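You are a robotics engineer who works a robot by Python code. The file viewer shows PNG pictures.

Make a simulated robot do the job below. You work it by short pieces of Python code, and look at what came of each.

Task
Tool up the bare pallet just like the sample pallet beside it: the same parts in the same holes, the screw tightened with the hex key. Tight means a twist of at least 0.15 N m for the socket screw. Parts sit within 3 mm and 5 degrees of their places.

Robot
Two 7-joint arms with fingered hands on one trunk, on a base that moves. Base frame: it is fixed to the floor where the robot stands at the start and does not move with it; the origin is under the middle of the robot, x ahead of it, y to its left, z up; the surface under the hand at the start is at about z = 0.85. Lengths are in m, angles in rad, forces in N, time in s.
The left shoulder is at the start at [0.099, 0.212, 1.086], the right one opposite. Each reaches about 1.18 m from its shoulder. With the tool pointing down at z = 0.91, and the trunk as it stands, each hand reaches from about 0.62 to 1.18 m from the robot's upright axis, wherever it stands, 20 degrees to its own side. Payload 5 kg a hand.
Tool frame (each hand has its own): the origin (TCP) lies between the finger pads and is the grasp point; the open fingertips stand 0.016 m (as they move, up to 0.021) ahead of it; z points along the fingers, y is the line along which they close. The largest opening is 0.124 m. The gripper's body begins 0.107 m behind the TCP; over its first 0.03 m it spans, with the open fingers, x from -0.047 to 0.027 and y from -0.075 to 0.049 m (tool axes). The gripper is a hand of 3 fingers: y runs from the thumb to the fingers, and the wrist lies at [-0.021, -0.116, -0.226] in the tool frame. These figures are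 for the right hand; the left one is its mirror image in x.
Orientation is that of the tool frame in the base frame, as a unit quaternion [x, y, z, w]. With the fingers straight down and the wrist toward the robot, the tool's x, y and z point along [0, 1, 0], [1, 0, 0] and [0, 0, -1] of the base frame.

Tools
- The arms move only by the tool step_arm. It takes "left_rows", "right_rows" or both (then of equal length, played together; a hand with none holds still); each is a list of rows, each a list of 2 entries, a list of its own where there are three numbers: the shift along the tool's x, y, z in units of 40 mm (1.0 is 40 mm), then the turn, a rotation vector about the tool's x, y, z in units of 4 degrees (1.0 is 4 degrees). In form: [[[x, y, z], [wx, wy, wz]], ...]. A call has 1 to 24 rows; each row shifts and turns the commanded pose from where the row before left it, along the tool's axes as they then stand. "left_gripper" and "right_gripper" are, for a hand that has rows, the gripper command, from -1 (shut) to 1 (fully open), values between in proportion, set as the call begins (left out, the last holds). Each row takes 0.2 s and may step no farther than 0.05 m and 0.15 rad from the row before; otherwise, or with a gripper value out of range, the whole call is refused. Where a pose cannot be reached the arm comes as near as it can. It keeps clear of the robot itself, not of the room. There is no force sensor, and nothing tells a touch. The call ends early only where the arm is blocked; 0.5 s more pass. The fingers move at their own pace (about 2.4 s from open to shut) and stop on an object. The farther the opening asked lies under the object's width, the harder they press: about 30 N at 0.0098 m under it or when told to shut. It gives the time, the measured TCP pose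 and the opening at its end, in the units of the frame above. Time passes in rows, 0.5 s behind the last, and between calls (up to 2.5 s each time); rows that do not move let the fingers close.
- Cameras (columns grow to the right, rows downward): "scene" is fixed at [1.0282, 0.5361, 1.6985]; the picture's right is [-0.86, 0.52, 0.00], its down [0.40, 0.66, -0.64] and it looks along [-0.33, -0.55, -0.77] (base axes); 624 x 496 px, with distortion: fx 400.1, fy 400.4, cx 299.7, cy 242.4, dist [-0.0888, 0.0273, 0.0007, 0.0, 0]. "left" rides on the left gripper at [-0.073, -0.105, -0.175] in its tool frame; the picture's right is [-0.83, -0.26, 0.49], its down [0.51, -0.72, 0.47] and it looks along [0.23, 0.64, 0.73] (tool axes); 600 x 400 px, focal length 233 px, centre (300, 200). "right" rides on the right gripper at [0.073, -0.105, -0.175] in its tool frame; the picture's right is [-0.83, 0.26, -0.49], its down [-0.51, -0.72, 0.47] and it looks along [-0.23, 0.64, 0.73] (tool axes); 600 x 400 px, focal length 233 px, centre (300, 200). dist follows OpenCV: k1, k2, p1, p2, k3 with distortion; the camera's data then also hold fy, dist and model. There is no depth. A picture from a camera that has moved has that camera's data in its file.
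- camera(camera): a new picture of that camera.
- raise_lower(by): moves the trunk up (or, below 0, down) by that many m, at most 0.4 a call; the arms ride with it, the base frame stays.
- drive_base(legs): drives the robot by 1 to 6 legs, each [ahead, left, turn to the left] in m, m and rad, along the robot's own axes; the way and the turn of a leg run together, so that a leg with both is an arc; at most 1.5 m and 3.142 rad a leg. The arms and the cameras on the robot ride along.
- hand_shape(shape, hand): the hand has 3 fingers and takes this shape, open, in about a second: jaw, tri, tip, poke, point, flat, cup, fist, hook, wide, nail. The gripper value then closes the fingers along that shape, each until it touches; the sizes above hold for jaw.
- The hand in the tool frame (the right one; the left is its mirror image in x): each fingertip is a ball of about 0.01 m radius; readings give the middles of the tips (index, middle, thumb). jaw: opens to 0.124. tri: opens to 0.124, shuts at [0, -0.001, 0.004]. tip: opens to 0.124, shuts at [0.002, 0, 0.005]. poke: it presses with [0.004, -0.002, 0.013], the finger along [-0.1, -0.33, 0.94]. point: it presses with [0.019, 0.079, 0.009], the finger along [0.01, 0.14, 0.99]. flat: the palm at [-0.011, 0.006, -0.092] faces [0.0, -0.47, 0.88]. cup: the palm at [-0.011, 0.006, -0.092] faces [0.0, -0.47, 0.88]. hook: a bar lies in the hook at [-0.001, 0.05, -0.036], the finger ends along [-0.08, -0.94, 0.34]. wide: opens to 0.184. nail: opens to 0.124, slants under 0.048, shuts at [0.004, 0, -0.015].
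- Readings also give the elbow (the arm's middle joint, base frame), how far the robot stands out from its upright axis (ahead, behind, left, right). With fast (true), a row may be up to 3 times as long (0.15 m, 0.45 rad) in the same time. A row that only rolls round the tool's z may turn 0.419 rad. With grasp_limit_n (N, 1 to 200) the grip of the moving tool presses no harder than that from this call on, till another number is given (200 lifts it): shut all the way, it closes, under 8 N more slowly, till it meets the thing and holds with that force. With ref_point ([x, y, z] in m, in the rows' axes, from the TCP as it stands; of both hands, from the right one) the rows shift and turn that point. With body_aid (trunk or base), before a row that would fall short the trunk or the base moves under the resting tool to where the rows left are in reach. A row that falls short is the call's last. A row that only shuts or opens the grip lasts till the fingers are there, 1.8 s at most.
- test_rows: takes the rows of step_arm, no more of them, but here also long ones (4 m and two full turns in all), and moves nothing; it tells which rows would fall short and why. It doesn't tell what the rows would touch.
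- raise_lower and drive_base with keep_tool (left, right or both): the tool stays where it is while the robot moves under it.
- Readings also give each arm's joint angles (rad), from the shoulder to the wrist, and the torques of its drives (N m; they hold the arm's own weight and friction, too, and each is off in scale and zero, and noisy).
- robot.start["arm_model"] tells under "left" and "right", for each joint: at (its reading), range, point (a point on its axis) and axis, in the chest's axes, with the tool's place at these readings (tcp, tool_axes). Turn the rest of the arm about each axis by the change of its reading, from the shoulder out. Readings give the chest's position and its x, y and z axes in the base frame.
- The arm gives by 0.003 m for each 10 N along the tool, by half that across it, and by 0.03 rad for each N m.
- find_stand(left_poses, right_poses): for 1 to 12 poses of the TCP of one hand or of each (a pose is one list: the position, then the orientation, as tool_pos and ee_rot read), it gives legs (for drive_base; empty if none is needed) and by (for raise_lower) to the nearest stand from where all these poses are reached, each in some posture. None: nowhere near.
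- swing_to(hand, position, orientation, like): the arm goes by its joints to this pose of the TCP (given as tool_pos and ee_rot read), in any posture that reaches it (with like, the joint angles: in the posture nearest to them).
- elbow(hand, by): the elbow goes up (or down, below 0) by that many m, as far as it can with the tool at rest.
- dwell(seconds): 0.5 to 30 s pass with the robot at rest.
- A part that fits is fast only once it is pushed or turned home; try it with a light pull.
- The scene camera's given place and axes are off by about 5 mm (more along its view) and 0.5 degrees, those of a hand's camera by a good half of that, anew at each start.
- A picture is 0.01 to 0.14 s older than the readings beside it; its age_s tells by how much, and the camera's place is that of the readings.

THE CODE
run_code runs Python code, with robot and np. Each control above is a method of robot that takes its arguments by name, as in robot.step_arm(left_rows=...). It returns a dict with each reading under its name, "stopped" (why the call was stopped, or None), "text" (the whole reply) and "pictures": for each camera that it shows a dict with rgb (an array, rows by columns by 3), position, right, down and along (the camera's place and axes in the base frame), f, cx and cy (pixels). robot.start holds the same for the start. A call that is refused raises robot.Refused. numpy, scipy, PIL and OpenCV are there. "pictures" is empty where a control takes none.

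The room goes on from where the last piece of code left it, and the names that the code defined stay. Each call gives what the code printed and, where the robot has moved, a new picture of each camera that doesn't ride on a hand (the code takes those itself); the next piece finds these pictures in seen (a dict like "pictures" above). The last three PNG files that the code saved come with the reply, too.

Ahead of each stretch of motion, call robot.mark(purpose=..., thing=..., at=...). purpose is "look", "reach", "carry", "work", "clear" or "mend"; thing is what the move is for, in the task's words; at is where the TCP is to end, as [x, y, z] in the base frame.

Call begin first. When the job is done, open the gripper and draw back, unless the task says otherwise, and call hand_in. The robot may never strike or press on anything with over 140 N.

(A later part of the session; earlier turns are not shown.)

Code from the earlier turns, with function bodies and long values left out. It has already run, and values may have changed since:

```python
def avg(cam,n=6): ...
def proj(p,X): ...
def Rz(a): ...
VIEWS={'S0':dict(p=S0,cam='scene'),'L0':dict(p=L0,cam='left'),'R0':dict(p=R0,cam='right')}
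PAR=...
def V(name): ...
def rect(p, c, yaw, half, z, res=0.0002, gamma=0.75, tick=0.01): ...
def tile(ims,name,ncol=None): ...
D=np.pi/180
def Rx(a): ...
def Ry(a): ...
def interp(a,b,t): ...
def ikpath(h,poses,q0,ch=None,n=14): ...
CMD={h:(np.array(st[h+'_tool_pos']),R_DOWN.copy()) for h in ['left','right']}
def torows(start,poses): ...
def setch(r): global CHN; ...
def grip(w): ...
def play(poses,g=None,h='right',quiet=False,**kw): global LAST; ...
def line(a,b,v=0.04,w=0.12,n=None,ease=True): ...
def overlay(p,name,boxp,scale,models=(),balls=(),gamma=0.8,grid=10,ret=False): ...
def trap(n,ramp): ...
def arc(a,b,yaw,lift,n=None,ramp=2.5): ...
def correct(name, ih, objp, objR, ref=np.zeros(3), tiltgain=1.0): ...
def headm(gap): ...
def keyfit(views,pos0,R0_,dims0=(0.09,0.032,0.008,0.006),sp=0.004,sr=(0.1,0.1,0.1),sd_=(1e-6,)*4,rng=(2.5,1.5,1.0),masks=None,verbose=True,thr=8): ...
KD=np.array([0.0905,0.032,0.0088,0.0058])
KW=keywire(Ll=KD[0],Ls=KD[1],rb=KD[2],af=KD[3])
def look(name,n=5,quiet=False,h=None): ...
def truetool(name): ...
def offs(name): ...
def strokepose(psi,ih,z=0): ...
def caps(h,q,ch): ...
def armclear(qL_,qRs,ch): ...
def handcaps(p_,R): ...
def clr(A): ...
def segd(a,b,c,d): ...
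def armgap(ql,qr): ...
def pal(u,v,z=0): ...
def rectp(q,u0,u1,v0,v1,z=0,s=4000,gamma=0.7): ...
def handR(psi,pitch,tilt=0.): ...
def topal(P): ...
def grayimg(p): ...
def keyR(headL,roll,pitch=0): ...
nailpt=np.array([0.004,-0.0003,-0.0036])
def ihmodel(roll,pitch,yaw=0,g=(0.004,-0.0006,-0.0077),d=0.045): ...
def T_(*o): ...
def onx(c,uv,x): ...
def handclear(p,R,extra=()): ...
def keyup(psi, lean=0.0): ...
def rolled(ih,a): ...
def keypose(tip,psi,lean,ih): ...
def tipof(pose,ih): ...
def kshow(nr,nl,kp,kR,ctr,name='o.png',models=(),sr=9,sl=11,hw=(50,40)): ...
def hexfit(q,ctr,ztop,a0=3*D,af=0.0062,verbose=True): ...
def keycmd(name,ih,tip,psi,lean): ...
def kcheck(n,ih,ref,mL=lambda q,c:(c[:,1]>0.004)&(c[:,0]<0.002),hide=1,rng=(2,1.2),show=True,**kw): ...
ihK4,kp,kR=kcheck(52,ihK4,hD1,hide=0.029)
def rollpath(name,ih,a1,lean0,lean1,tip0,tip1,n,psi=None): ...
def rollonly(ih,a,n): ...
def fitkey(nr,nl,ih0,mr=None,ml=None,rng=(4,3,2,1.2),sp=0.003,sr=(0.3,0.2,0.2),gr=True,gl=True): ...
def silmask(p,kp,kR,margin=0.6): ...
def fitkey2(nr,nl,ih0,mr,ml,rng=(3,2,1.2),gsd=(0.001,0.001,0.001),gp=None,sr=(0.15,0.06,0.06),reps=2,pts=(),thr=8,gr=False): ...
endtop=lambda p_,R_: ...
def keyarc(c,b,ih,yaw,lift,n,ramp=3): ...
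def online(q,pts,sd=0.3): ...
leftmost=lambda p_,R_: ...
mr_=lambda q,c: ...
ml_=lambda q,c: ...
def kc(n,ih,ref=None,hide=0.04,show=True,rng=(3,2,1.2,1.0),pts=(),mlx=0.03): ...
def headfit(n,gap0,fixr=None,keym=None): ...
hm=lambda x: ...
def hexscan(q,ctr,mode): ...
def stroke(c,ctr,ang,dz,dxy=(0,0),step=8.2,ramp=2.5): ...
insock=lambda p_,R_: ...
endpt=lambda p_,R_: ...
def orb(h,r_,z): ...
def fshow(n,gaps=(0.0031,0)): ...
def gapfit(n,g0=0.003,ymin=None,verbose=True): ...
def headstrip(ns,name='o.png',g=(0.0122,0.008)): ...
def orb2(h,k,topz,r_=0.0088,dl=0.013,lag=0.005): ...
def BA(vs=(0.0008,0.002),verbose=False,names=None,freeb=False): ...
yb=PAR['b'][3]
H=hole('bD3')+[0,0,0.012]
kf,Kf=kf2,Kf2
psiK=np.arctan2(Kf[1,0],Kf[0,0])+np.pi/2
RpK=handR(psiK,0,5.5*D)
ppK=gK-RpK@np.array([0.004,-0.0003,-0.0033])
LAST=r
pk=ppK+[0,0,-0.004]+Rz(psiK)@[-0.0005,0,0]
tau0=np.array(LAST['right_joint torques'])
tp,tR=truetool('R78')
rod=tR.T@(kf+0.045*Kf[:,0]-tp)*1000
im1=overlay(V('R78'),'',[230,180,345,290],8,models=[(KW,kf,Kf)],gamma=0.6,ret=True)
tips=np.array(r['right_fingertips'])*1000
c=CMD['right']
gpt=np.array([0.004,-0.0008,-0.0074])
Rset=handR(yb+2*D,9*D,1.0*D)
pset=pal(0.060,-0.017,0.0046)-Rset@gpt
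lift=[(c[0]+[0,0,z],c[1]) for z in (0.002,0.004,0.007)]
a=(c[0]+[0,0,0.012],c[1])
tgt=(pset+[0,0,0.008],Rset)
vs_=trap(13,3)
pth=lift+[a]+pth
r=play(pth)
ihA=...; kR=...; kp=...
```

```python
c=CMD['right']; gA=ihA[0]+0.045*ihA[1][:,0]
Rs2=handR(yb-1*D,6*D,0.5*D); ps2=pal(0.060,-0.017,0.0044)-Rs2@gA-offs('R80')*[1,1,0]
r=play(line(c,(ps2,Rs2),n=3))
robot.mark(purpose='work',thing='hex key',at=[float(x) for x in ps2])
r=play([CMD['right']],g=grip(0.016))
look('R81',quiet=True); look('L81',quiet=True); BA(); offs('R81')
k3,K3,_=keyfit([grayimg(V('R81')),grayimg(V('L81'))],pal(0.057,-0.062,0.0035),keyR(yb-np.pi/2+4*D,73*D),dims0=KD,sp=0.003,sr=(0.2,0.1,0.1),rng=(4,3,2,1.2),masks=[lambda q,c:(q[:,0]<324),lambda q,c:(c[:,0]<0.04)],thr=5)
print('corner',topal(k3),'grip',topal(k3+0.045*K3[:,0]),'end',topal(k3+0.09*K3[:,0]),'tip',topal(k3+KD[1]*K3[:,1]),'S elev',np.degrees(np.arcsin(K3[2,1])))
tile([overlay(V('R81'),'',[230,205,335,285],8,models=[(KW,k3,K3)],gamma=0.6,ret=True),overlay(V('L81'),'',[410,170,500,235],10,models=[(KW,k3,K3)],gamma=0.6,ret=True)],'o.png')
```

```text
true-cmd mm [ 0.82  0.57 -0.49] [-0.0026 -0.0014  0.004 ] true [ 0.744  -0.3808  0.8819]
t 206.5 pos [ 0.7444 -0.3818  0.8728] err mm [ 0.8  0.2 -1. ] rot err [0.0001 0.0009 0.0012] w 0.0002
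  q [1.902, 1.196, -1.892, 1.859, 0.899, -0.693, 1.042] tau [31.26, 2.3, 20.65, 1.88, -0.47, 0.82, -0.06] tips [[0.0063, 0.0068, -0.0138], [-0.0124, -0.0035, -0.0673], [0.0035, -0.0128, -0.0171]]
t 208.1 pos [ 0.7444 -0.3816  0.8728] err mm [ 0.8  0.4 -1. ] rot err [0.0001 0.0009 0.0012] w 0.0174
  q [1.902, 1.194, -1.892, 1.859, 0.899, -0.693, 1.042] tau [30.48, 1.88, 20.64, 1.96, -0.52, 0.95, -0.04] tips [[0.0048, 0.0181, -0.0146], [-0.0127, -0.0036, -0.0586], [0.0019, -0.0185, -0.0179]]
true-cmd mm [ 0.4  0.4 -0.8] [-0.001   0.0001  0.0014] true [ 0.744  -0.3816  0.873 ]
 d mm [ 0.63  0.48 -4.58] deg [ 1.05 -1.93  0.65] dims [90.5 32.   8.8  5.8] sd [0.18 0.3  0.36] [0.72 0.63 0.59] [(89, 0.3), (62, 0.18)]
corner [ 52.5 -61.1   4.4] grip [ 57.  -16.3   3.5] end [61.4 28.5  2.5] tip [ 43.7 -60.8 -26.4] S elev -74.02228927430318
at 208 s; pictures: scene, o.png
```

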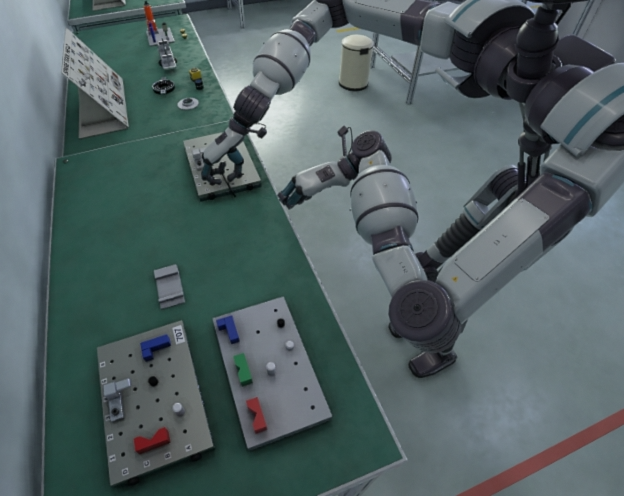

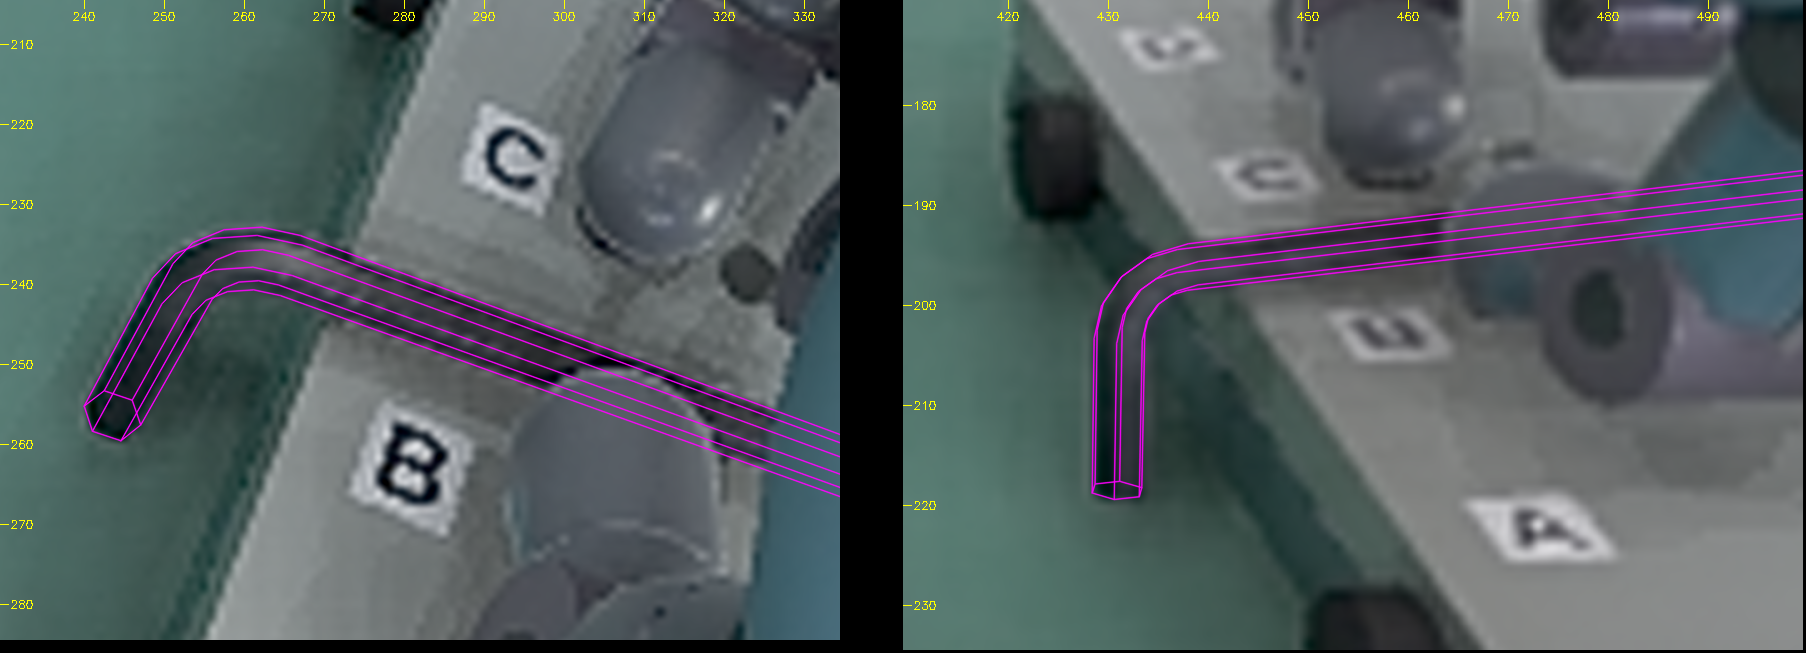

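```python
hL=np.arctan2(K3[1,0],K3[0,0]); Rp2=handR(hL+np.pi/2,4*D,-4*D)
g3=k3+0.045*K3[:,0]; g3[2]=PAR['b'][2]
pp2=g3-Rp2@nailpt+[0,0,-0.0046]-offs('R81')*[1,1,0]
c=CMD['right']; print(c[0],pp2)
path=[interp(c,(pp2+[0,0,0.0049],Rp2),v) for v in (0.3,0.75,1)]; path=[(p_+[0,0,dz],R_) for (p_,R_),dz in zip(path,(0.0008,0.001,0))]+[(pp2+[0,0,0.002],Rp2),(pp2,Rp2)]
robot.mark(purpose='reach',thing='hex key',at=[float(x) for x in pp2])
r=play(path)
look('R82',quiet=True); BA(); offs('R82')
tp,tR=truetool('R82'); rod=tR.T@(k3+0.045*K3[:,0]-tp)*1000; print('rod in tool',rod.round(1)); tips=np.array(r['right_fingertips'])*1000
ims=[overlay(V('R82'),'',[230,195,335,285],8,models=[(KW,k3,K3)],gamma=0.6,ret=True)]
if rod[2]<-6.5 and abs(rod[1]-(tips[0,1]+tips[2,1])/2)<2.5:
    r=play([CMD['right']],g=-1,grasp_limit_n=5)
    look('R83',quiet=True); BA(); ims.append(overlay(V('R83'),'',[230,195,335,285],8,gamma=0.6,ret=True))
tile(ims,'o.png')
```

```text
true-cmd mm [ 0.4  0.4 -0.8] [-0.001   0.0001  0.0014] true [ 0.744  -0.3816  0.873 ]
[ 0.7436 -0.382   0.8738] [ 0.7388 -0.3827  0.8692]
t 209.5 pos [ 0.7401 -0.3814  0.8727] err mm [1.3 1.3 3.5] rot err [-0.0051 -0.0072  0.0056] w 0.0169
  q [1.957, 1.166, -1.943, 1.812, 1.087, -0.695, 0.794] tau [25.52, 2.02, 14.64, 1.56, 0.0, -0.42, -0.25] tips [[0.005, 0.017, -0.0149], [-0.0127, -0.0036, -0.0569], [0.0019, -0.0185, -0.0179]]
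true-cmd mm [1.61 1.03 3.6 ] [-0.0036 -0.0068  0.0031] true [ 0.7404 -0.3817  0.8728]
rod in tool [ 3.6 -1.7 -8. ]
t 210.8 pos [ 0.7408 -0.3831  0.872 ] err mm [ 2.  -0.4  2.8] rot err [-0.0035 -0.003   0.0029] w 0.0031
  q [1.957, 1.166, -1.943, 1.81, 1.091, -0.695, 0.794] tau [26.56, 0.79, 15.81, 1.76, 0.07, -0.07, -0.3] tips [[0.0059, 0.009, -0.0159], [-0.0121, -0.0045, -0.0604], [0.0032, -0.0111, -0.0172]]
at 211 s; pictures: scene, o.png
```

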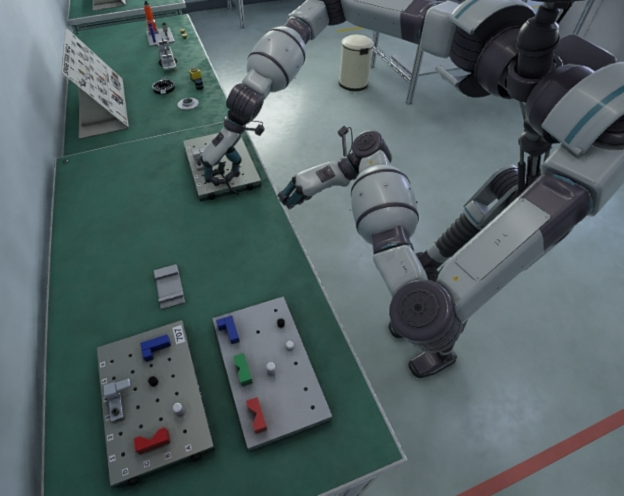

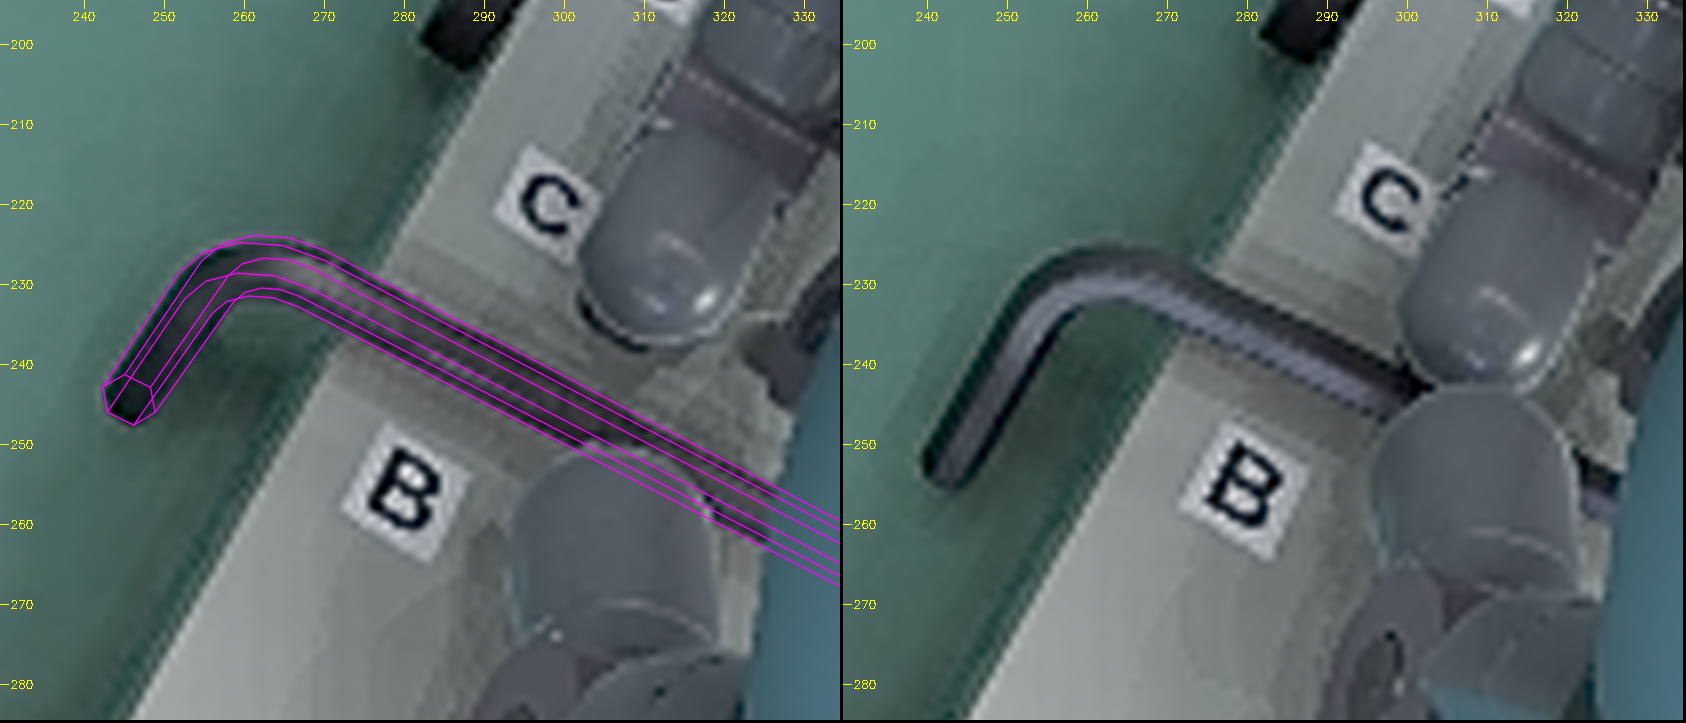

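```python
sk=np.array([H[0],H[1],H[2]+0.008+0.003])
print(np.arange(-30,30,5)); ims=[]
for n in ('R77','R78','R79'):
    q=V(n); o=hexscan(q,sk,0); print(n,(o/o.mean()).round(2),'best',np.arange(-30,30,5)[o.argmin()])
    im=rect(q,sk,yb,0.007,sk[2],res=0.00004,gamma=0.6,tick=0).astype(float); cc=im[90:260,90:260]; ims.append(np.clip((im-np.percentile(cc,1))/(np.percentile(cc,99)-np.percentile(cc,1))*230,0,255).astype(np.uint8))
tile(ims,'h.png')
qR=np.array(LAST['right_joint angles']); c=CMD['right']
for psi in (50,60,70,80,90,100,110,120):
    b=keypose(sk+[0,0,-0.0045],psi*D,0,ihK4); pth=arc((c[0]+[0,0,0.05],c[1]),b,(psi+5)*D,0.0)
    o=ikpath('right',pth,qR,CHN)
    t=robot.test_rows(right_rows=torows(c,[(c[0]+[0,0,0.05],c[1])]+pth))['text']
    print(psi,handclear(*b),o[-1][0].round(2),round(o[-1][1],4),t[:110].replace('\n',' '))
```

```text
[-30 -25 -20 -15 -10  -5   0   5  10  15  20  25]
R77 [0.99 1.01 1.03 1.04 1.04 1.02 1.01 1.   0.94 0.94 0.98 1.01] best 10
R78 [1.14 1.13 1.1  1.01 0.91 0.85 0.85 0.88 0.93 1.   1.08 1.12] best 0
R79 [1.03 1.02 1.01 1.03 1.   0.99 0.99 0.98 0.97 0.97 0.99 1.01] best 10
50 (-0.0005, 0, 2) [ 1.46  0.77 -0.88  0.53  2.36 -1.54 -1.53] 0.0 every row is in reach right fingertips at the last pose, as now bent (base frame): [[0.821, -0.51, 0.941], [0.
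60 (0.0061, 0, 2) [ 1.55  0.66 -0.88  0.33  2.26 -1.76 -1.64] 0.0179 right hand would fall short: row 13 (row 13: the arm is stretched; short by 0.005 m and 0.035 rad; the last po
70 (0.0137, 0, 2) [ 1.59  0.64 -0.9   0.33  2.22 -1.89 -1.67] 0.0463 right hand would fall short: row 13, 14 (row 13: the arm is stretched; short by 0.009 m and 0.087 rad; the las
80 (0.0206, 0, 2) [ 1.57  0.65 -0.91  0.44  2.19 -1.91 -1.7 ] 0.0562 right hand would fall short: row 13, 14, 15 (row 13: the arm is stretched; short by 0.009 m and 0.105 rad; the
90 (0.0265, 0, 2) [ 1.74  0.47 -1.02  0.03  2.06 -2.01 -1.95] 0.0811 right hand would fall short: row 13, 14, 15 (row 13: the arm is stretched; short by 0.005 m and 0.052 rad; no 
100 (0.0317, 0, 2) [ 1.68  0.56 -1.05  0.33  2.08 -1.97 -1.9 ] 0.1122 right hand would fall short: row 14, 15, 16 (row 14: the arm is stretched; short by 0.011 m and 0.14 rad; no c
110 (0.0372, 0, 2) [ 1.71  0.53 -1.12  0.33  2.03 -1.98 -2.01] 0.1406 right hand would fall short: row 14, 15, 16, 17, 18 (row 14: the arm is stretched; short by 0.006 m and 0.087 
120 (0.038, 9, 4) [ 1.77  0.39 -1.28  0.1   2.02 -2.01 -2.26] 0.1539 right hand would fall short: row 15, 16, 17, 18 (row 15: joint 6 at its end (1 is at the shoulder); short by 0
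at 211 s; pictures: scene, h.png
```

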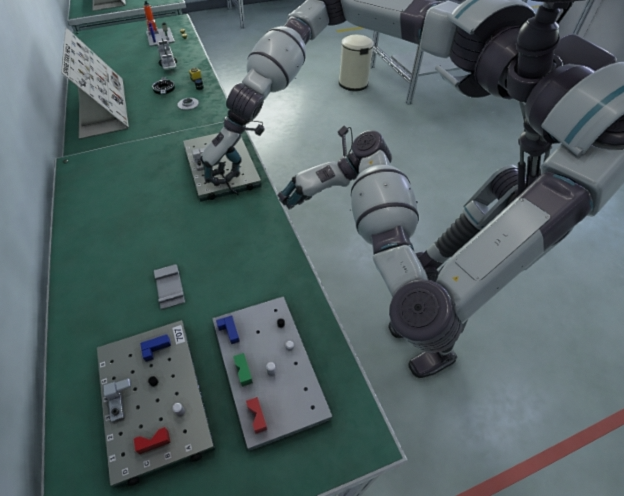

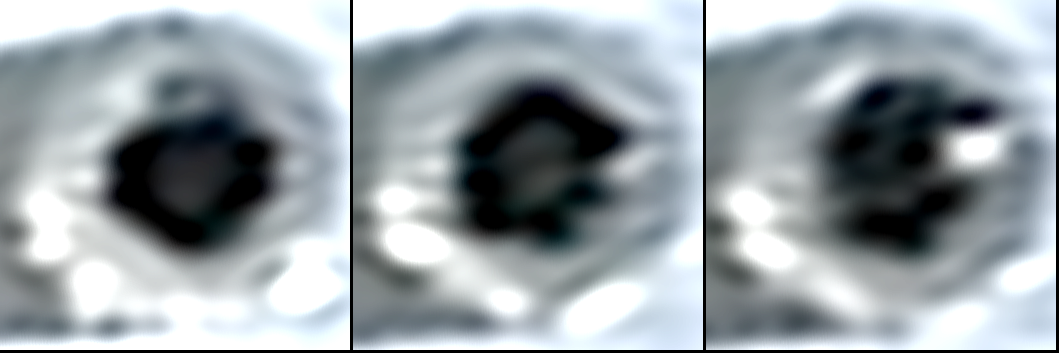

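```python
camL=V('L81')['position']
def losgap(q_):
    return min(segd(sk,camL*0.9+sk*0.1,a,b)-r_ for a,b,r_ in caps('right',q_,CHN))
def segd(a,b,c,d):
    t=np.linspace(0,1,40)[:,None]; A=a+(b-a)*t; B=c+(d-c)*t
    return np.linalg.norm(A[:,None]-B[None],axis=2).min()
qO=np.array(LAST['left_joint angles'])
for psi in (-100,-90,-80,-70,-60,-50,-40,-30,-20,0,20,30,40):
    b=keypose(sk+[0,0,-0.0045],psi*D,0,ihK4); a_=(c[0]+[0,0,0.05],c[1]); pth=arc(a_,b,(psi+5)*D,0.0)
    o=ikpath('right',pth,qR,CHN)
    t=robot.test_rows(right_rows=torows(c,[a_]+pth))['text']
    print(psi,handclear(*b),o[-1][0].round(2),round(o[-1][1],4),'gap',round(armgap(qO,o[-1][0]),3),'los',round(losgap(o[-1][0]),3),t[:80].replace('\n',' '))
```

```text
-100 (0.0286, 8, 3) [ 1.57  0.89 -1.55  1.74  0.26 -2.01  2.27] 0.0315 gap 0.043 los -0.019 every row is in reach right fingertips at the last pose, as now bent (base frame
-90 (0.0235, 8, 3) [ 1.48  0.97 -1.46  1.83  0.12 -1.95  2.15] 0.0 gap 0.051 los -0.025 every row is in reach right fingertips at the last pose, as now bent (base frame
-80 (0.0196, 8, 3) [ 1.47  1.05 -1.47  1.89  0.06 -1.77  2.1 ] 0.0 gap 0.073 los -0.034 every row is in reach right fingertips at the last pose, as now bent (base frame
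-70 (0.0161, 9, 3) [ 1.46  1.14 -1.48  1.93  0.01 -1.57  2.05] 0.0 gap 0.103 los -0.031 every row is in reach right fingertips at the last pose, as now bent (base frame
-60 (0.0102, 9, 3) [ 1.45  1.21 -1.5   1.95 -0.04 -1.35  2.02] 0.0 gap 0.119 los 0.001 every row is in reach right fingertips at the last pose, as now bent (base frame
-50 (0.0066, 9, 3) [ 1.45  1.28 -1.5   1.93 -0.09 -1.11  1.99] 0.0 gap 0.146 los 0.016 every row is in reach right fingertips at the last pose, as now bent (base frame
-40 (0.0061, 9, 3) [ 1.44  1.33 -1.49  1.89 -0.14 -0.86  1.97] 0.0 gap 0.181 los 0.029 every row is in reach right fingertips at the last pose, as now bent (base frame
-30 (0.0048, 0, 3) [ 1.38  1.36 -1.42  1.83 -0.19 -0.61  1.94] 0.0 gap 0.221 los 0.038 every row is in reach right fingertips at the last pose, as now bent (base frame
-20 (0.0002, 0, 3) [ 1.28  1.36 -1.29  1.75 -0.23 -0.34  1.9 ] 0.0 gap 0.249 los 0.04 every row is in reach right fingertips at the last pose, as now bent (base frame
0 (-0.0012, 0, 3) [ 0.98  1.25 -0.83  1.52  2.35 -0.22 -0.91] 0.0 gap 0.247 los 0.041 every row is in reach right fingertips at the last pose, as now bent (base frame
20 (-0.0019, 0, 2) [ 1.15  1.12 -0.89  1.22  2.56 -0.73 -1.27] 0.0 gap 0.238 los 0.041 every row is in reach right fingertips at the last pose, as now bent (base frame
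30 (-0.0015, 0, 2) [ 1.23  1.03 -0.88  1.04  2.51 -0.99 -1.34] 0.0 gap 0.226 los 0.041 every row is in reach right fingertips at the last pose, as now bent (base frame
40 (-0.0016, 0, 2) [ 1.33  0.91 -0.87  0.82  2.44 -1.26 -1.42] 0.0 gap 0.209 los 0.041 every row is in reach right fingertips at the last pose, as now bent (base frame
at 211 s; pictures: scene
```

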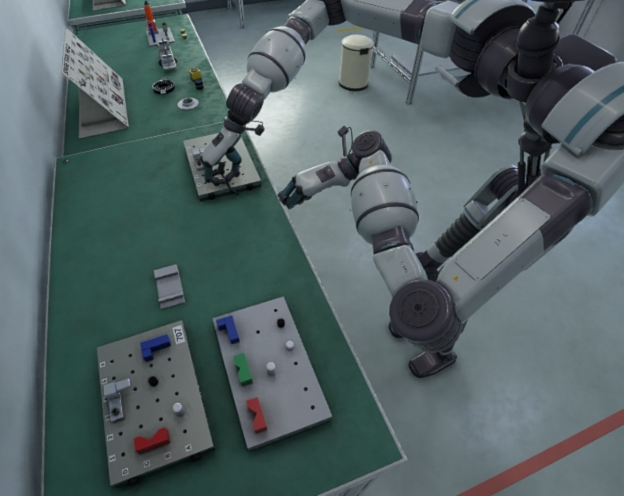

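```python
c=CMD['right']; ihB=ihK4
psiS=yb+10*D-30*D; print(psiS/D)
b=keypose(sk+Rz(psiS)@[-0.004,0,0.011],psiS+3*D,20*D,ihB)
lift=[(c[0]+[0,0,z],c[1]) for z in (0.002,0.004,0.007,0.012,0.019,0.028)]; a=(c[0]+[0,0,0.038],c[1])
t0,t1=tipof(a,ihB),tipof(b,ihB); tv=ihB[0]+KD[1]*ihB[1][:,1]; pth=[]
for v in trap(10,3):
    R_=interp(a,b,v)[1]; t_=t0*(1-v)+t1*v; t_[2]=t0[2]+(t1[2]-t0[2])*(1-(1-v)**2)+0.012*np.sin(np.pi*v)**0.5*(v<1-1e-9); pth.append((t_-R_@tv,R_))
print([topal(tipof(s_,ihB)).tolist() for s_ in pth],min(handclear(*s_) for s_ in pth))
robot.mark(purpose='carry',thing='hex key',at=[float(x) for x in keypose(sk,psiS,0,ihB)[0]])
r=play(lift+[a]+pth)
look('R84'); look('L84'); BA(); offs('R84')
GP=np.array([0.0042,-0.001,-0.0073])
ihB,kp,kR=fitkey2('R84','L84',ihB,lambda q,c:c[:,0]<0.033,lambda q,c:(c[:,0]<0.02),rng=(4,3,2,1.2),reps=3)
print(topal(kp+KD[1]*kR[:,1])-topal(sk)); kshow('R84','L84',kp,kR,sk+[0,0,0.018],hw=(45,40),sr=10)
q=V('R84'); q['rgb']=avg('right',12)['rgb']; o=hexscan(q,sk,0); print((o/o.mean()).round(2),'best',np.arange(-30,30,5)[o.argmin()])
im=rect(q,sk,yb,0.007,sk[2],res=0.00003,gamma=0.6,tick=0).astype(float); cc=im[120:340,120:340]; tile([np.clip((im-np.percentile(cc,1))/(np.percentile(cc,99)-np.percentile(cc,1))*230,0,255).astype(np.uint8)],'h.png')
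```

```text
-30.71641942251559
[[35.1, -50.2, 10.9], [41.5, -40.0, 18.1], [51.7, -23.8, 26.8], [63.0, -5.8, 33.9], [74.3, 12.1, 38.8], [85.7, 30.1, 41.6], [97.0, 48.1, 42.2], [107.2, 64.3, 40.6], [113.6, 74.4, 37.7], [116.2, 78.6, 34.0]] (0.0236, 9, 2)
t 214.6 pos [ 0.7716 -0.5309  0.935 ] err mm [1.4 0.7 0.8] rot err [-0.0081  0.0011  0.0045] w 0.0008
  q [1.888, 1.312, -1.827, 1.726, 0.728, -0.548, 1.269] tau [28.51, 3.08, 21.96, 1.37, -0.58, 0.86, 0.0] tips [[0.0066, 0.0089, -0.0151], [-0.0136, -0.0041, -0.0689], [0.0032, -0.0111, -0.0172]]
R84 13 bB1 bB2 bB3 bB4 bB5 bB6 bC1 bC2 bC3 bC4 bC5 bD1 bD2 r 0.004
L84 11 bA1 bA2 bB1 bB2 bB3 bC1 bC2 bC3 bC4 bD1 bD2 r 0.0037
true-cmd mm [2.08 0.92 0.76] [-0.0071  0.002   0.005 ] true [ 0.7722 -0.5306  0.9349]
 d mm [-0.01  0.   -0.04] deg [ 0.12 -0.08 -0.02] dims [90.5 32.   8.8  5.8] sd [0.17 0.19 0.43] [1.17 1.03 0.51] [(63, 0.17), (49, 0.21)]
ih [48.4 -2.1  0.3] L [-0.983  0.035 -0.178] S [-0.171 -0.505  0.846] at45 [ 4.1 -0.5 -7.8] tip [ 42.9 -18.2  27.3]
[-2.1 -2.5 12.7]
[0.95 0.94 0.99 1.05 1.08 1.06 1.05 1.02 1.01 0.96 0.93 0.95] best 20
at 215 s; pictures: scene, o.png, h.png
```

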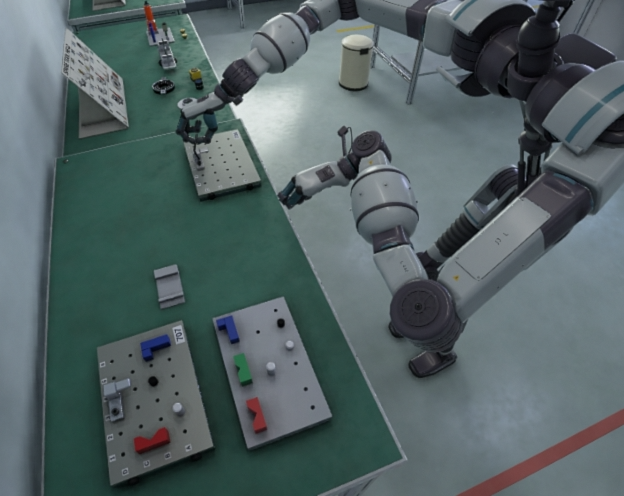

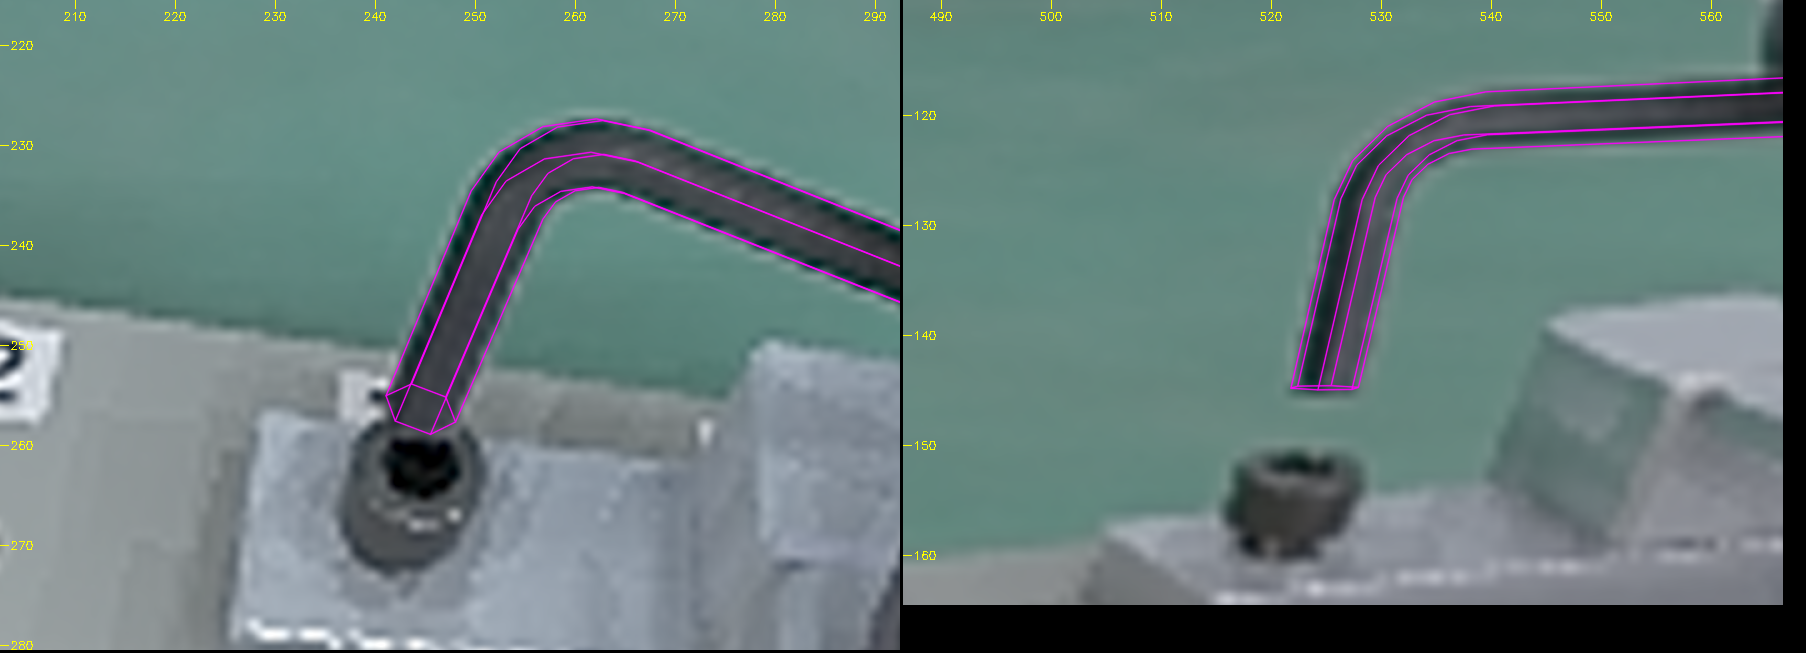

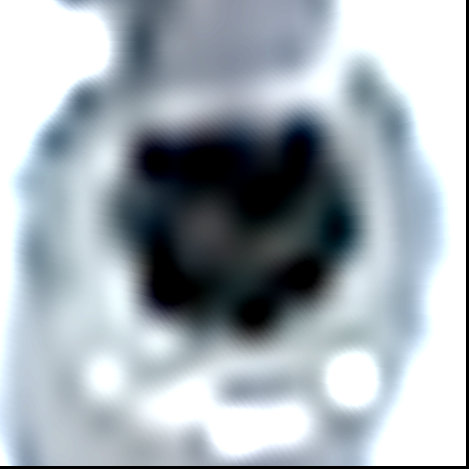

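```python
x84=headfit(84,0.003,keym=(kp,kR))
psiS=yb+19*D-30*D
def keyup2(psi,lean=0.,pitch=0.): return Rz(psi)@Rx(-pitch)@Rz(-psi)@keyup(psi,lean)
print(keyup2(0,0,-3*D)[:,0])
def keycmd2(name,ih,tip,K): return correct(name,ih,np.asarray(tip)-KD[1]*K[:,1],K,ref=np.array([0,KD[1],0]))
Kt=keyup2(psiS,0,-2*D); b=keycmd2('R84',ihB,sk+[0,0,0.002],Kt)
# only half of the present tracking error is kept
b=(b[0]+0.4*offs('R84')*[1,1,0],b[1]); c=CMD['right']
pth=keyarc(c,b,ihB,0,0.001,6,ramp=2); print(np.linalg.norm(np.array(torows(c,pth)),axis=2).max(0),handclear(*b))
r=play(pth)
def kc2(n,ih,hide=0.04,show=True,rng=(3,2,1.2,1.0),gsd=(0.001,0.001,0.001),pts=(),mx=0.033):
    nr,nl='R%d'%n,'L%d'%n
    if nr not in VIEWS: look(nr,quiet=True); look(nl,quiet=True); BA()
    offs(nr)
    ih,kp,kR=fitkey2(nr,nl,ih,lambda q,c:(c[:,0]<mx)&(c[:,1]<hide),lambda q,c:(c[:,0]<0.025)&(c[:,1]<hide),gsd=gsd,sr=(0.1,0.06,0.06),rng=rng,reps=2,pts=pts)
    tip=kp+KD[1]*kR[:,1]; psi=np.arctan2(kR[1,0],kR[0,0])+np.pi/2; S_=Rz(psi).T@kR[:,1]
    print('tip-ref (u,v,z)',(topal(tip)-topal(sk)).round(1),'in (y,x) of hand',(Rz(psi).T@(tip-sk)*1000).round(2),'psi %.1f lean %.1f pitch %.1f'%(psi/D,np.degrees(np.arcsin(-S_[0])),np.degrees(np.arcsin(kR[2,0]))))
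    if show:
        ims=[]; hm_=headm((sk[2]-H[2]-0.008)*1000)
        for mod in ([(KW,kp,kR),hm_],[]):
            for n_ in (nr,nl):
                u=proj(V(n_),np.array([sk+[0,0,0.008]]))[0].astype(int); ims.append(overlay(V(n_),'',[u[0]-25,u[1]-20,u[0]+35,u[1]+22],14,models=mod,gamma=0.55,ret=True))
        tile(ims,'o.png',2)
    return ih,kp,kR
ihB2,kp,kR=kc2(85,ihB,hide=0.029)
tp,tR=truetool('R85'); print('with fixed in-hand',topal(tipof((tp,tR),ihB))-topal(sk)); x85=headfit(85,0.003,keym=(kp,kR))
```

```text
84 head (u,v,gap) [ 0.1 -0.1  3.2] r 6.42
[ 0.     -0.9986 -0.0523]
true-cmd mm [2.08 0.92 0.76] [-0.0071  0.002   0.005 ] true [ 0.7722 -0.5306  0.9349]
[0.0557 1.0121] (0.006, 0, 3)
t 216.3 pos [ 0.7681 -0.5321  0.9273] err mm [-0.5  0.2  2.1] rot err [-0.0074  0.0002  0.0004] w 0.0008
  q [1.546, 1.367, -1.592, 1.778, -0.159, -0.44, 1.953] tau [25.93, 13.92, 21.73, 2.65, -0.67, -0.23, 0.0] tips [[0.0066, 0.0089, -0.0151], [-0.0136, -0.0041, -0.0689], [0.0032, -0.0111, -0.0172]]
true-cmd mm [-0.11  0.54  0.61] [-0.0056  0.001  -0.0004] true [ 0.7685 -0.5317  0.9259]
 d mm [-0.01  0.01  0.06] deg [-0.13  0.08 -0.01] dims [90.5 32.   8.8  5.8] sd [0.19 0.29 0.56] [1.63 0.98 0.55] [(58, 0.17), (48, 0.2)]
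ih [48.2 -1.7  0.8] L [-0.983  0.031 -0.181] S [-0.169 -0.539  0.825] at45 [ 4.  -0.3 -7.3] tip [ 42.8 -18.9  27.2]
tip-ref (u,v,z) [-1.9  0.2  1.7] in (y,x) of hand [-1.79 -0.53  1.73] psi -22.1 lean 2.3 pitch -2.1
with fixed in-hand [-1.2  0.2  2. ]
85 head (u,v,gap) [-0.1 -0.2  3.6] r 6.37
at 216 s; pictures: scene, o.png
```

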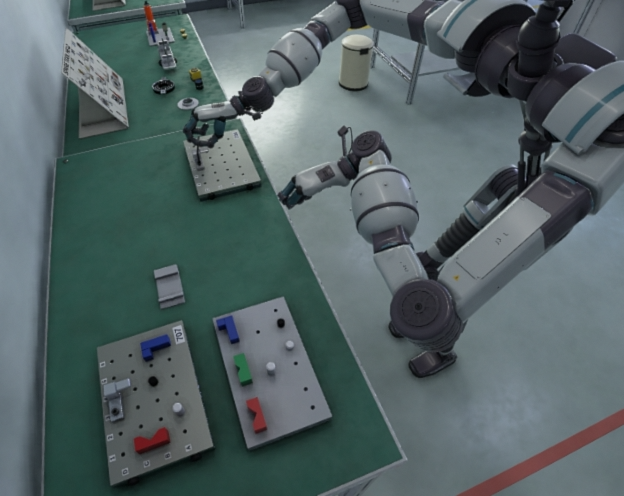

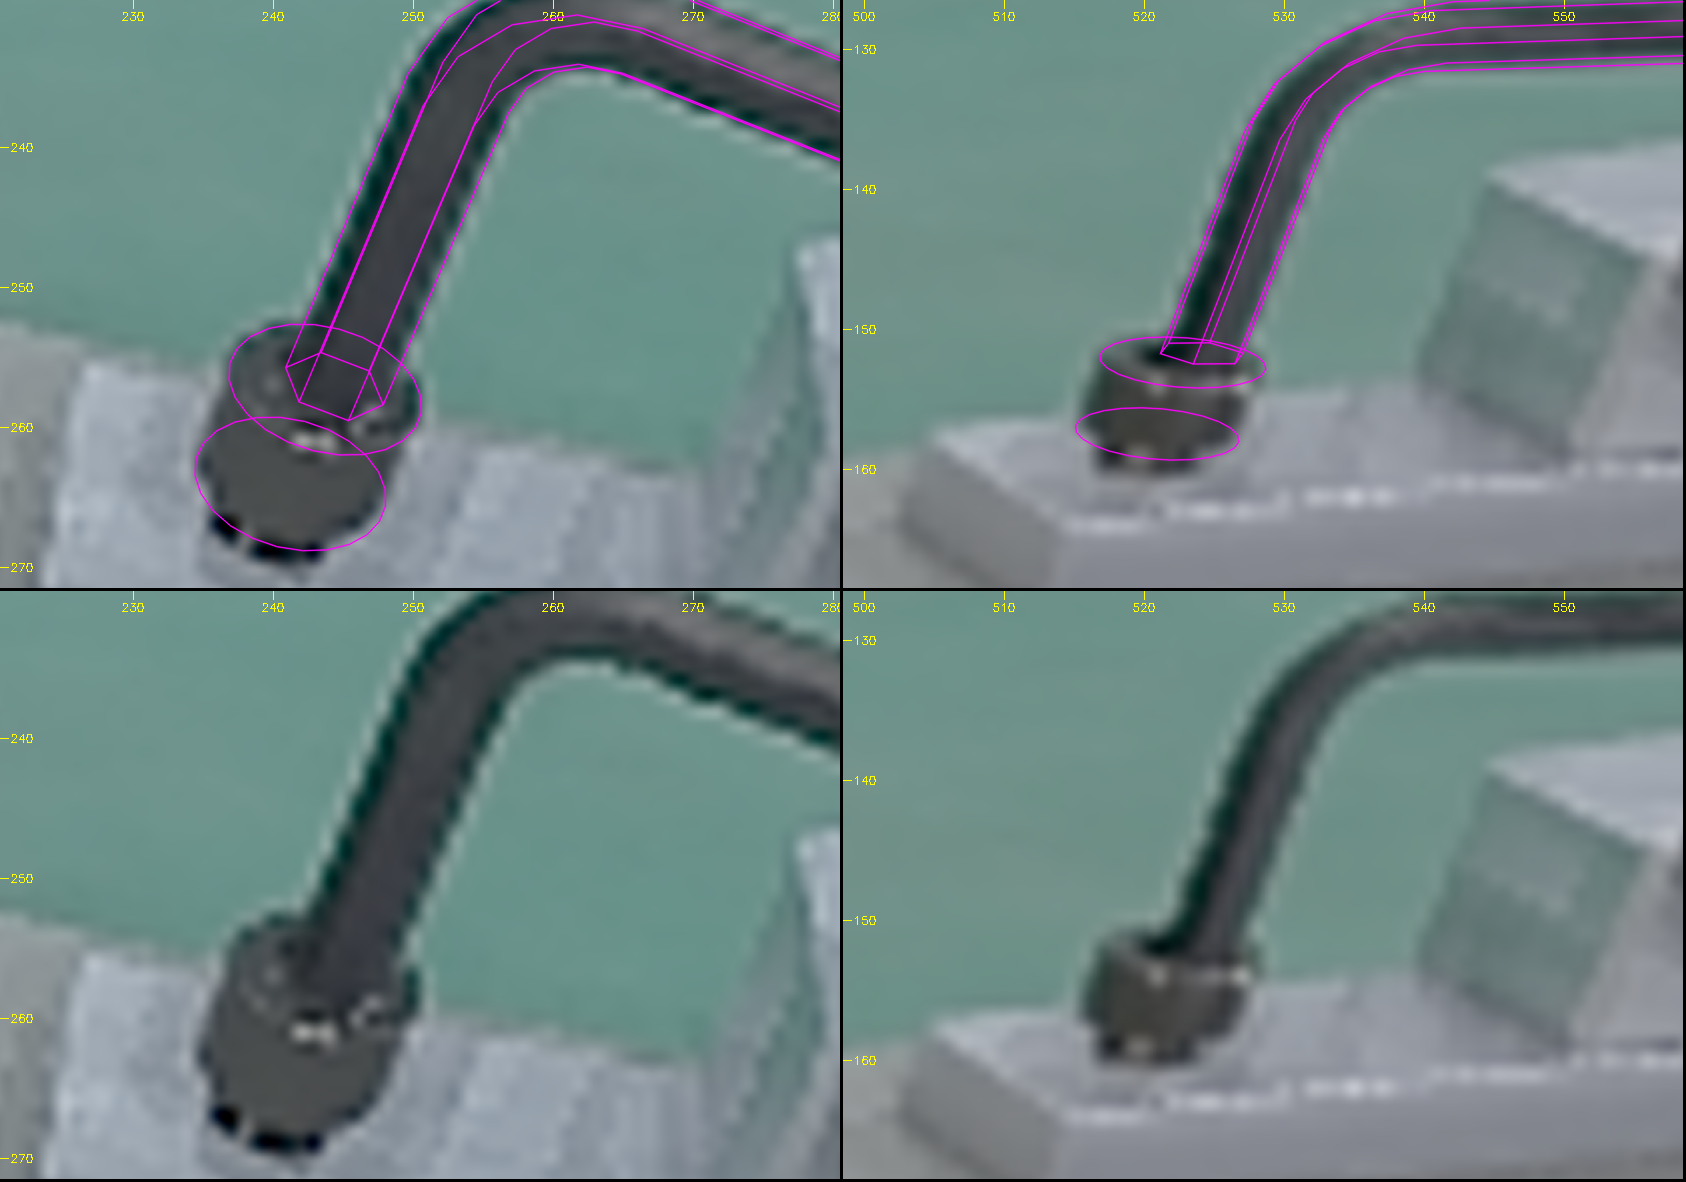

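```python
sk[2]=H[2]+0.008+0.0032
c=CMD['right']; e=Rz(psiS)@[0.0014,0.0002,0]
robot.mark(purpose='work',thing='socket screw',at=[float(x) for x in c[0]+e+[0,0,-0.006]])
r=play([(c[0]+e*0.8+[0,0,-0.0003],c[1]),(c[0]+e+[0,0,-0.0012],c[1]),(c[0]+e+[0,0,-0.002],c[1])])
ihB3,kp,kR=kc2(86,ihB,hide=0.028)
tp,tR=truetool('R86'); print('with fixed in-hand (y,x,z)',(Rz(psiS).T@(tipof((tp,tR),ihB)-sk)*1000).round(2))
```

```text
t 217.3 pos [ 0.7704 -0.5326  0.9232] err mm [ 0.4 -0.  -0. ] rot err [-0.0058  0.0013  0.0009] w 0.0009
  q [1.543, 1.361, -1.588, 1.77, -0.162, -0.436, 1.957] tau [25.75, 13.87, 21.46, 2.12, -0.66, -0.19, 0.01] tips [[0.0066, 0.0089, -0.0151], [-0.0136, -0.0041, -0.0689], [0.0032, -0.0111, -0.0172]]
true-cmd mm [ 0.42 -0.14  0.17] [-0.0057  0.0007 -0.0011] true [ 0.7704 -0.5327  0.9234]
 d mm [ 0.02 -0.01 -0.08] deg [-0.02 -0.06  0.07] dims [90.5 32.   8.8  5.8] sd [0.2  0.31 0.55] [1.69 1.01 0.62] [(56, 0.17), (46, 0.18)]
ih [48.6 -1.7 -1.1] L [-0.988  0.025 -0.151] S [-0.142 -0.523  0.84 ] at45 [ 4.1 -0.5 -7.9] tip [ 44.  -18.4  25.8]
tip-ref (u,v,z) [ 0.1 -0.1  0.8] in (y,x) of hand [0.05 0.09 0.81] psi -21.6 lean 1.1 pitch -3.8
with fixed in-hand (y,x,z) [ 1.07 -0.67 -0.65]
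at 217 s; pictures: scene, o.png
```

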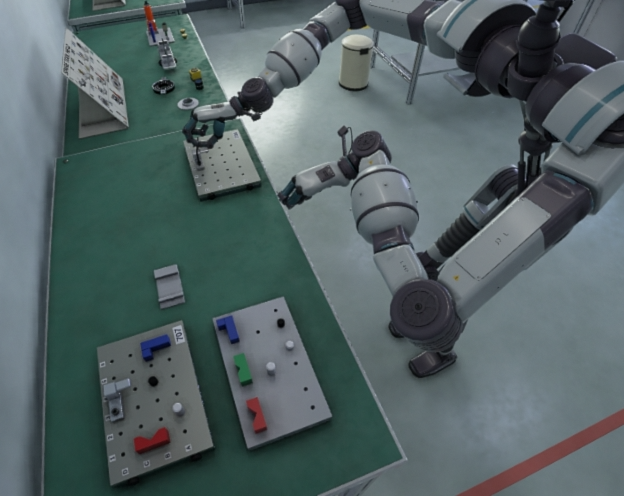

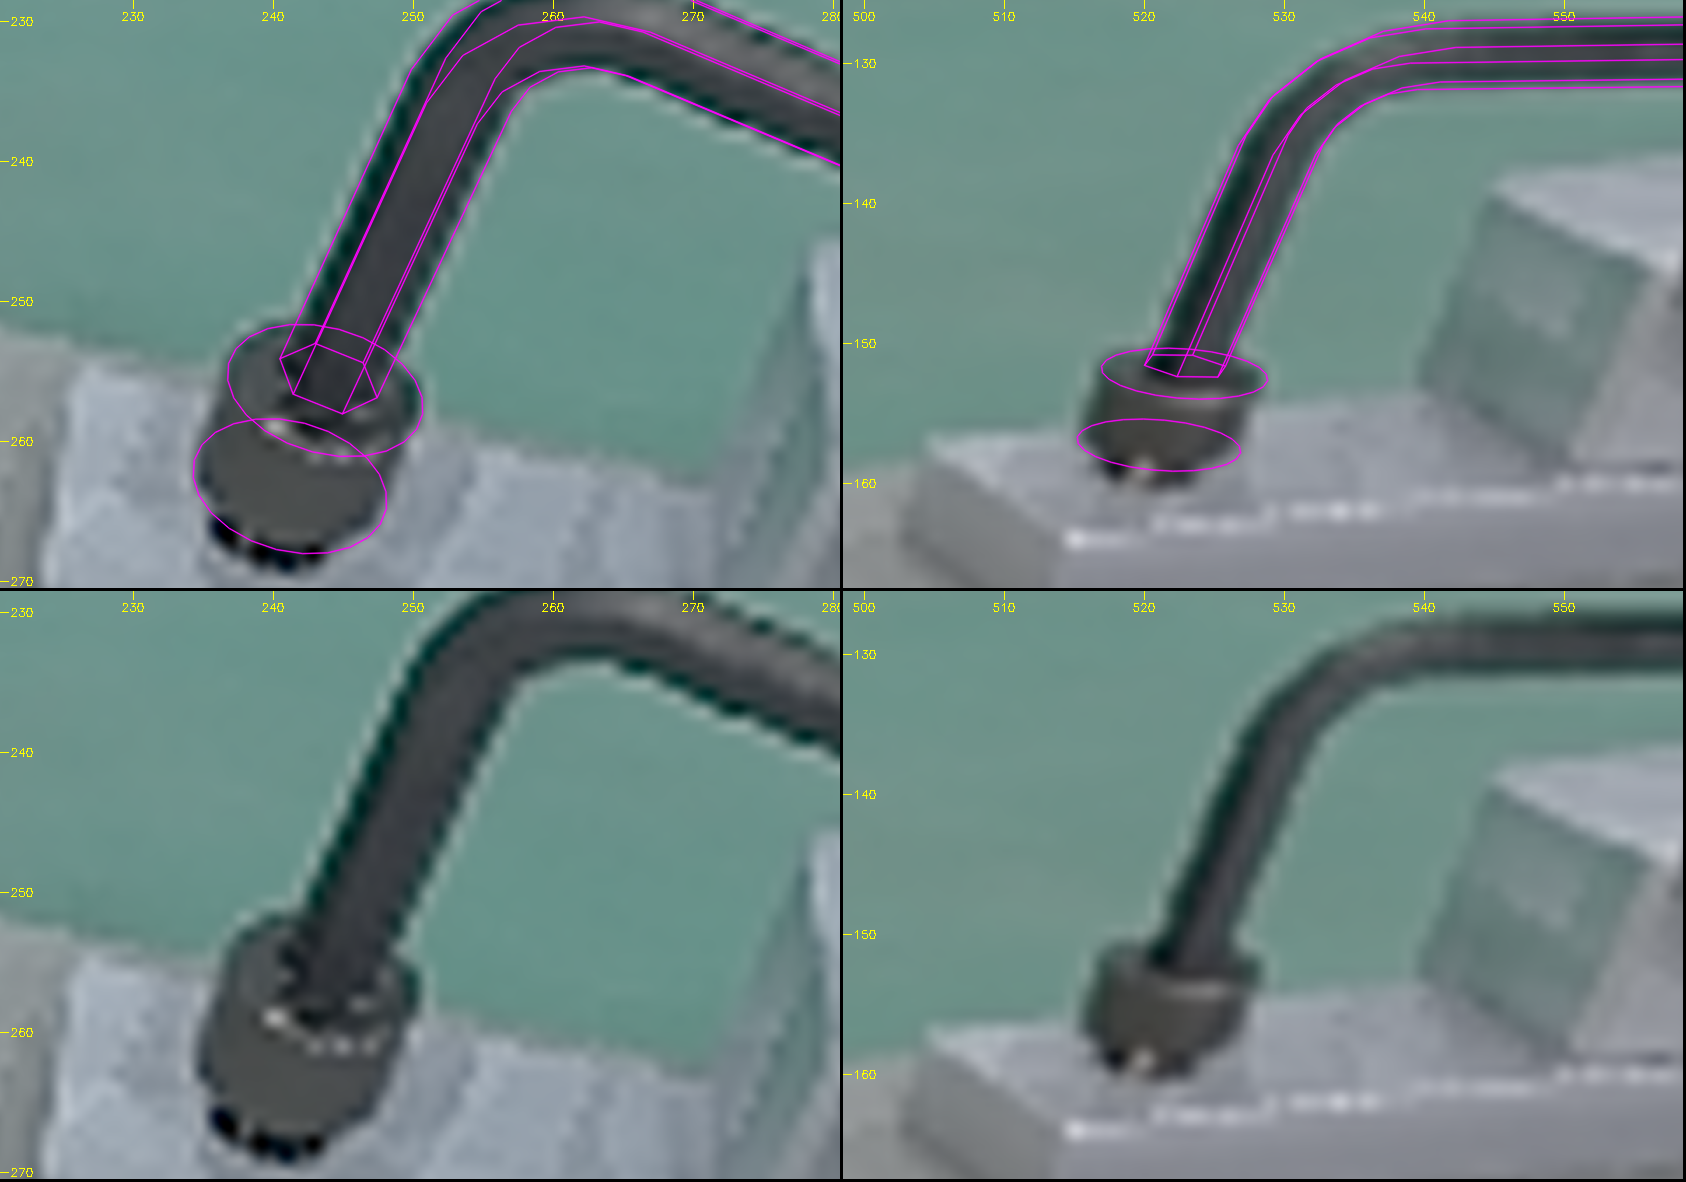

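```python
import inspect
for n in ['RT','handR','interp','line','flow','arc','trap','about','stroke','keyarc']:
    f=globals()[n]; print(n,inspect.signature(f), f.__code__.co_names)
out=kc2(87,ihB3)
print(type(out), len(out))
print(out)
```

```text
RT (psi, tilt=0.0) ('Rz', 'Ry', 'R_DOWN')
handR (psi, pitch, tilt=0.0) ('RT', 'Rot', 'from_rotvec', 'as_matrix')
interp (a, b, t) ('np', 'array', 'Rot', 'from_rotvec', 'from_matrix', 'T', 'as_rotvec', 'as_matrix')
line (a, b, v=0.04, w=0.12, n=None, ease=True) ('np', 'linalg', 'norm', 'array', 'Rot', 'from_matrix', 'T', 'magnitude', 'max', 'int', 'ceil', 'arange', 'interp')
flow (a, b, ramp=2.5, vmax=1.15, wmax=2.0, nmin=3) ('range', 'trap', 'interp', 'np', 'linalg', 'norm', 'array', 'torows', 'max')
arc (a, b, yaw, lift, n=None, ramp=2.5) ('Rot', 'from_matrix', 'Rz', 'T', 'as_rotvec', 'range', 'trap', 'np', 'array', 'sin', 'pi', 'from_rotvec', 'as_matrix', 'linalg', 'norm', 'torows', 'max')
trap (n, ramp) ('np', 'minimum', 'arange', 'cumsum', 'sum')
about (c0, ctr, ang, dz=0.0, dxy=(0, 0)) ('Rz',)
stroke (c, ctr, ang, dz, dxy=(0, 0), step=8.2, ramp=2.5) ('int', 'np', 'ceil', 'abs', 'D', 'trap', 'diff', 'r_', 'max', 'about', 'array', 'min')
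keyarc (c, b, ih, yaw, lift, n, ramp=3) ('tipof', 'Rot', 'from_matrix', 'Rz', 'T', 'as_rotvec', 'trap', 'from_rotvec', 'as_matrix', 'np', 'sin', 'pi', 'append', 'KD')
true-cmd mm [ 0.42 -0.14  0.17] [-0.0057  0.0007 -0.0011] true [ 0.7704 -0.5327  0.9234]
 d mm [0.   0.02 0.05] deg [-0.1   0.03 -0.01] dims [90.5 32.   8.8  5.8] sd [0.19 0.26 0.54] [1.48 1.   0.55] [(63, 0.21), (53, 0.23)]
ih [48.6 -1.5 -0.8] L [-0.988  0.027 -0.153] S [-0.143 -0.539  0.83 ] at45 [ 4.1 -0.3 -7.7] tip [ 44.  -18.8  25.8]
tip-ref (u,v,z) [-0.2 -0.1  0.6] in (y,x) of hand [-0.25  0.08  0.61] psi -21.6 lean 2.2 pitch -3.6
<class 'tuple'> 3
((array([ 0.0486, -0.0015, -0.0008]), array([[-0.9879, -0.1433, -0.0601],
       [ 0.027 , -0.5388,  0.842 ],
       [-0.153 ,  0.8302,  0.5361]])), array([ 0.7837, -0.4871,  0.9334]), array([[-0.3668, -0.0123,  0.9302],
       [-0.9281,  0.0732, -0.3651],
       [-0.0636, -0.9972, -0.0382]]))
at 217 s; pictures: o.png
```

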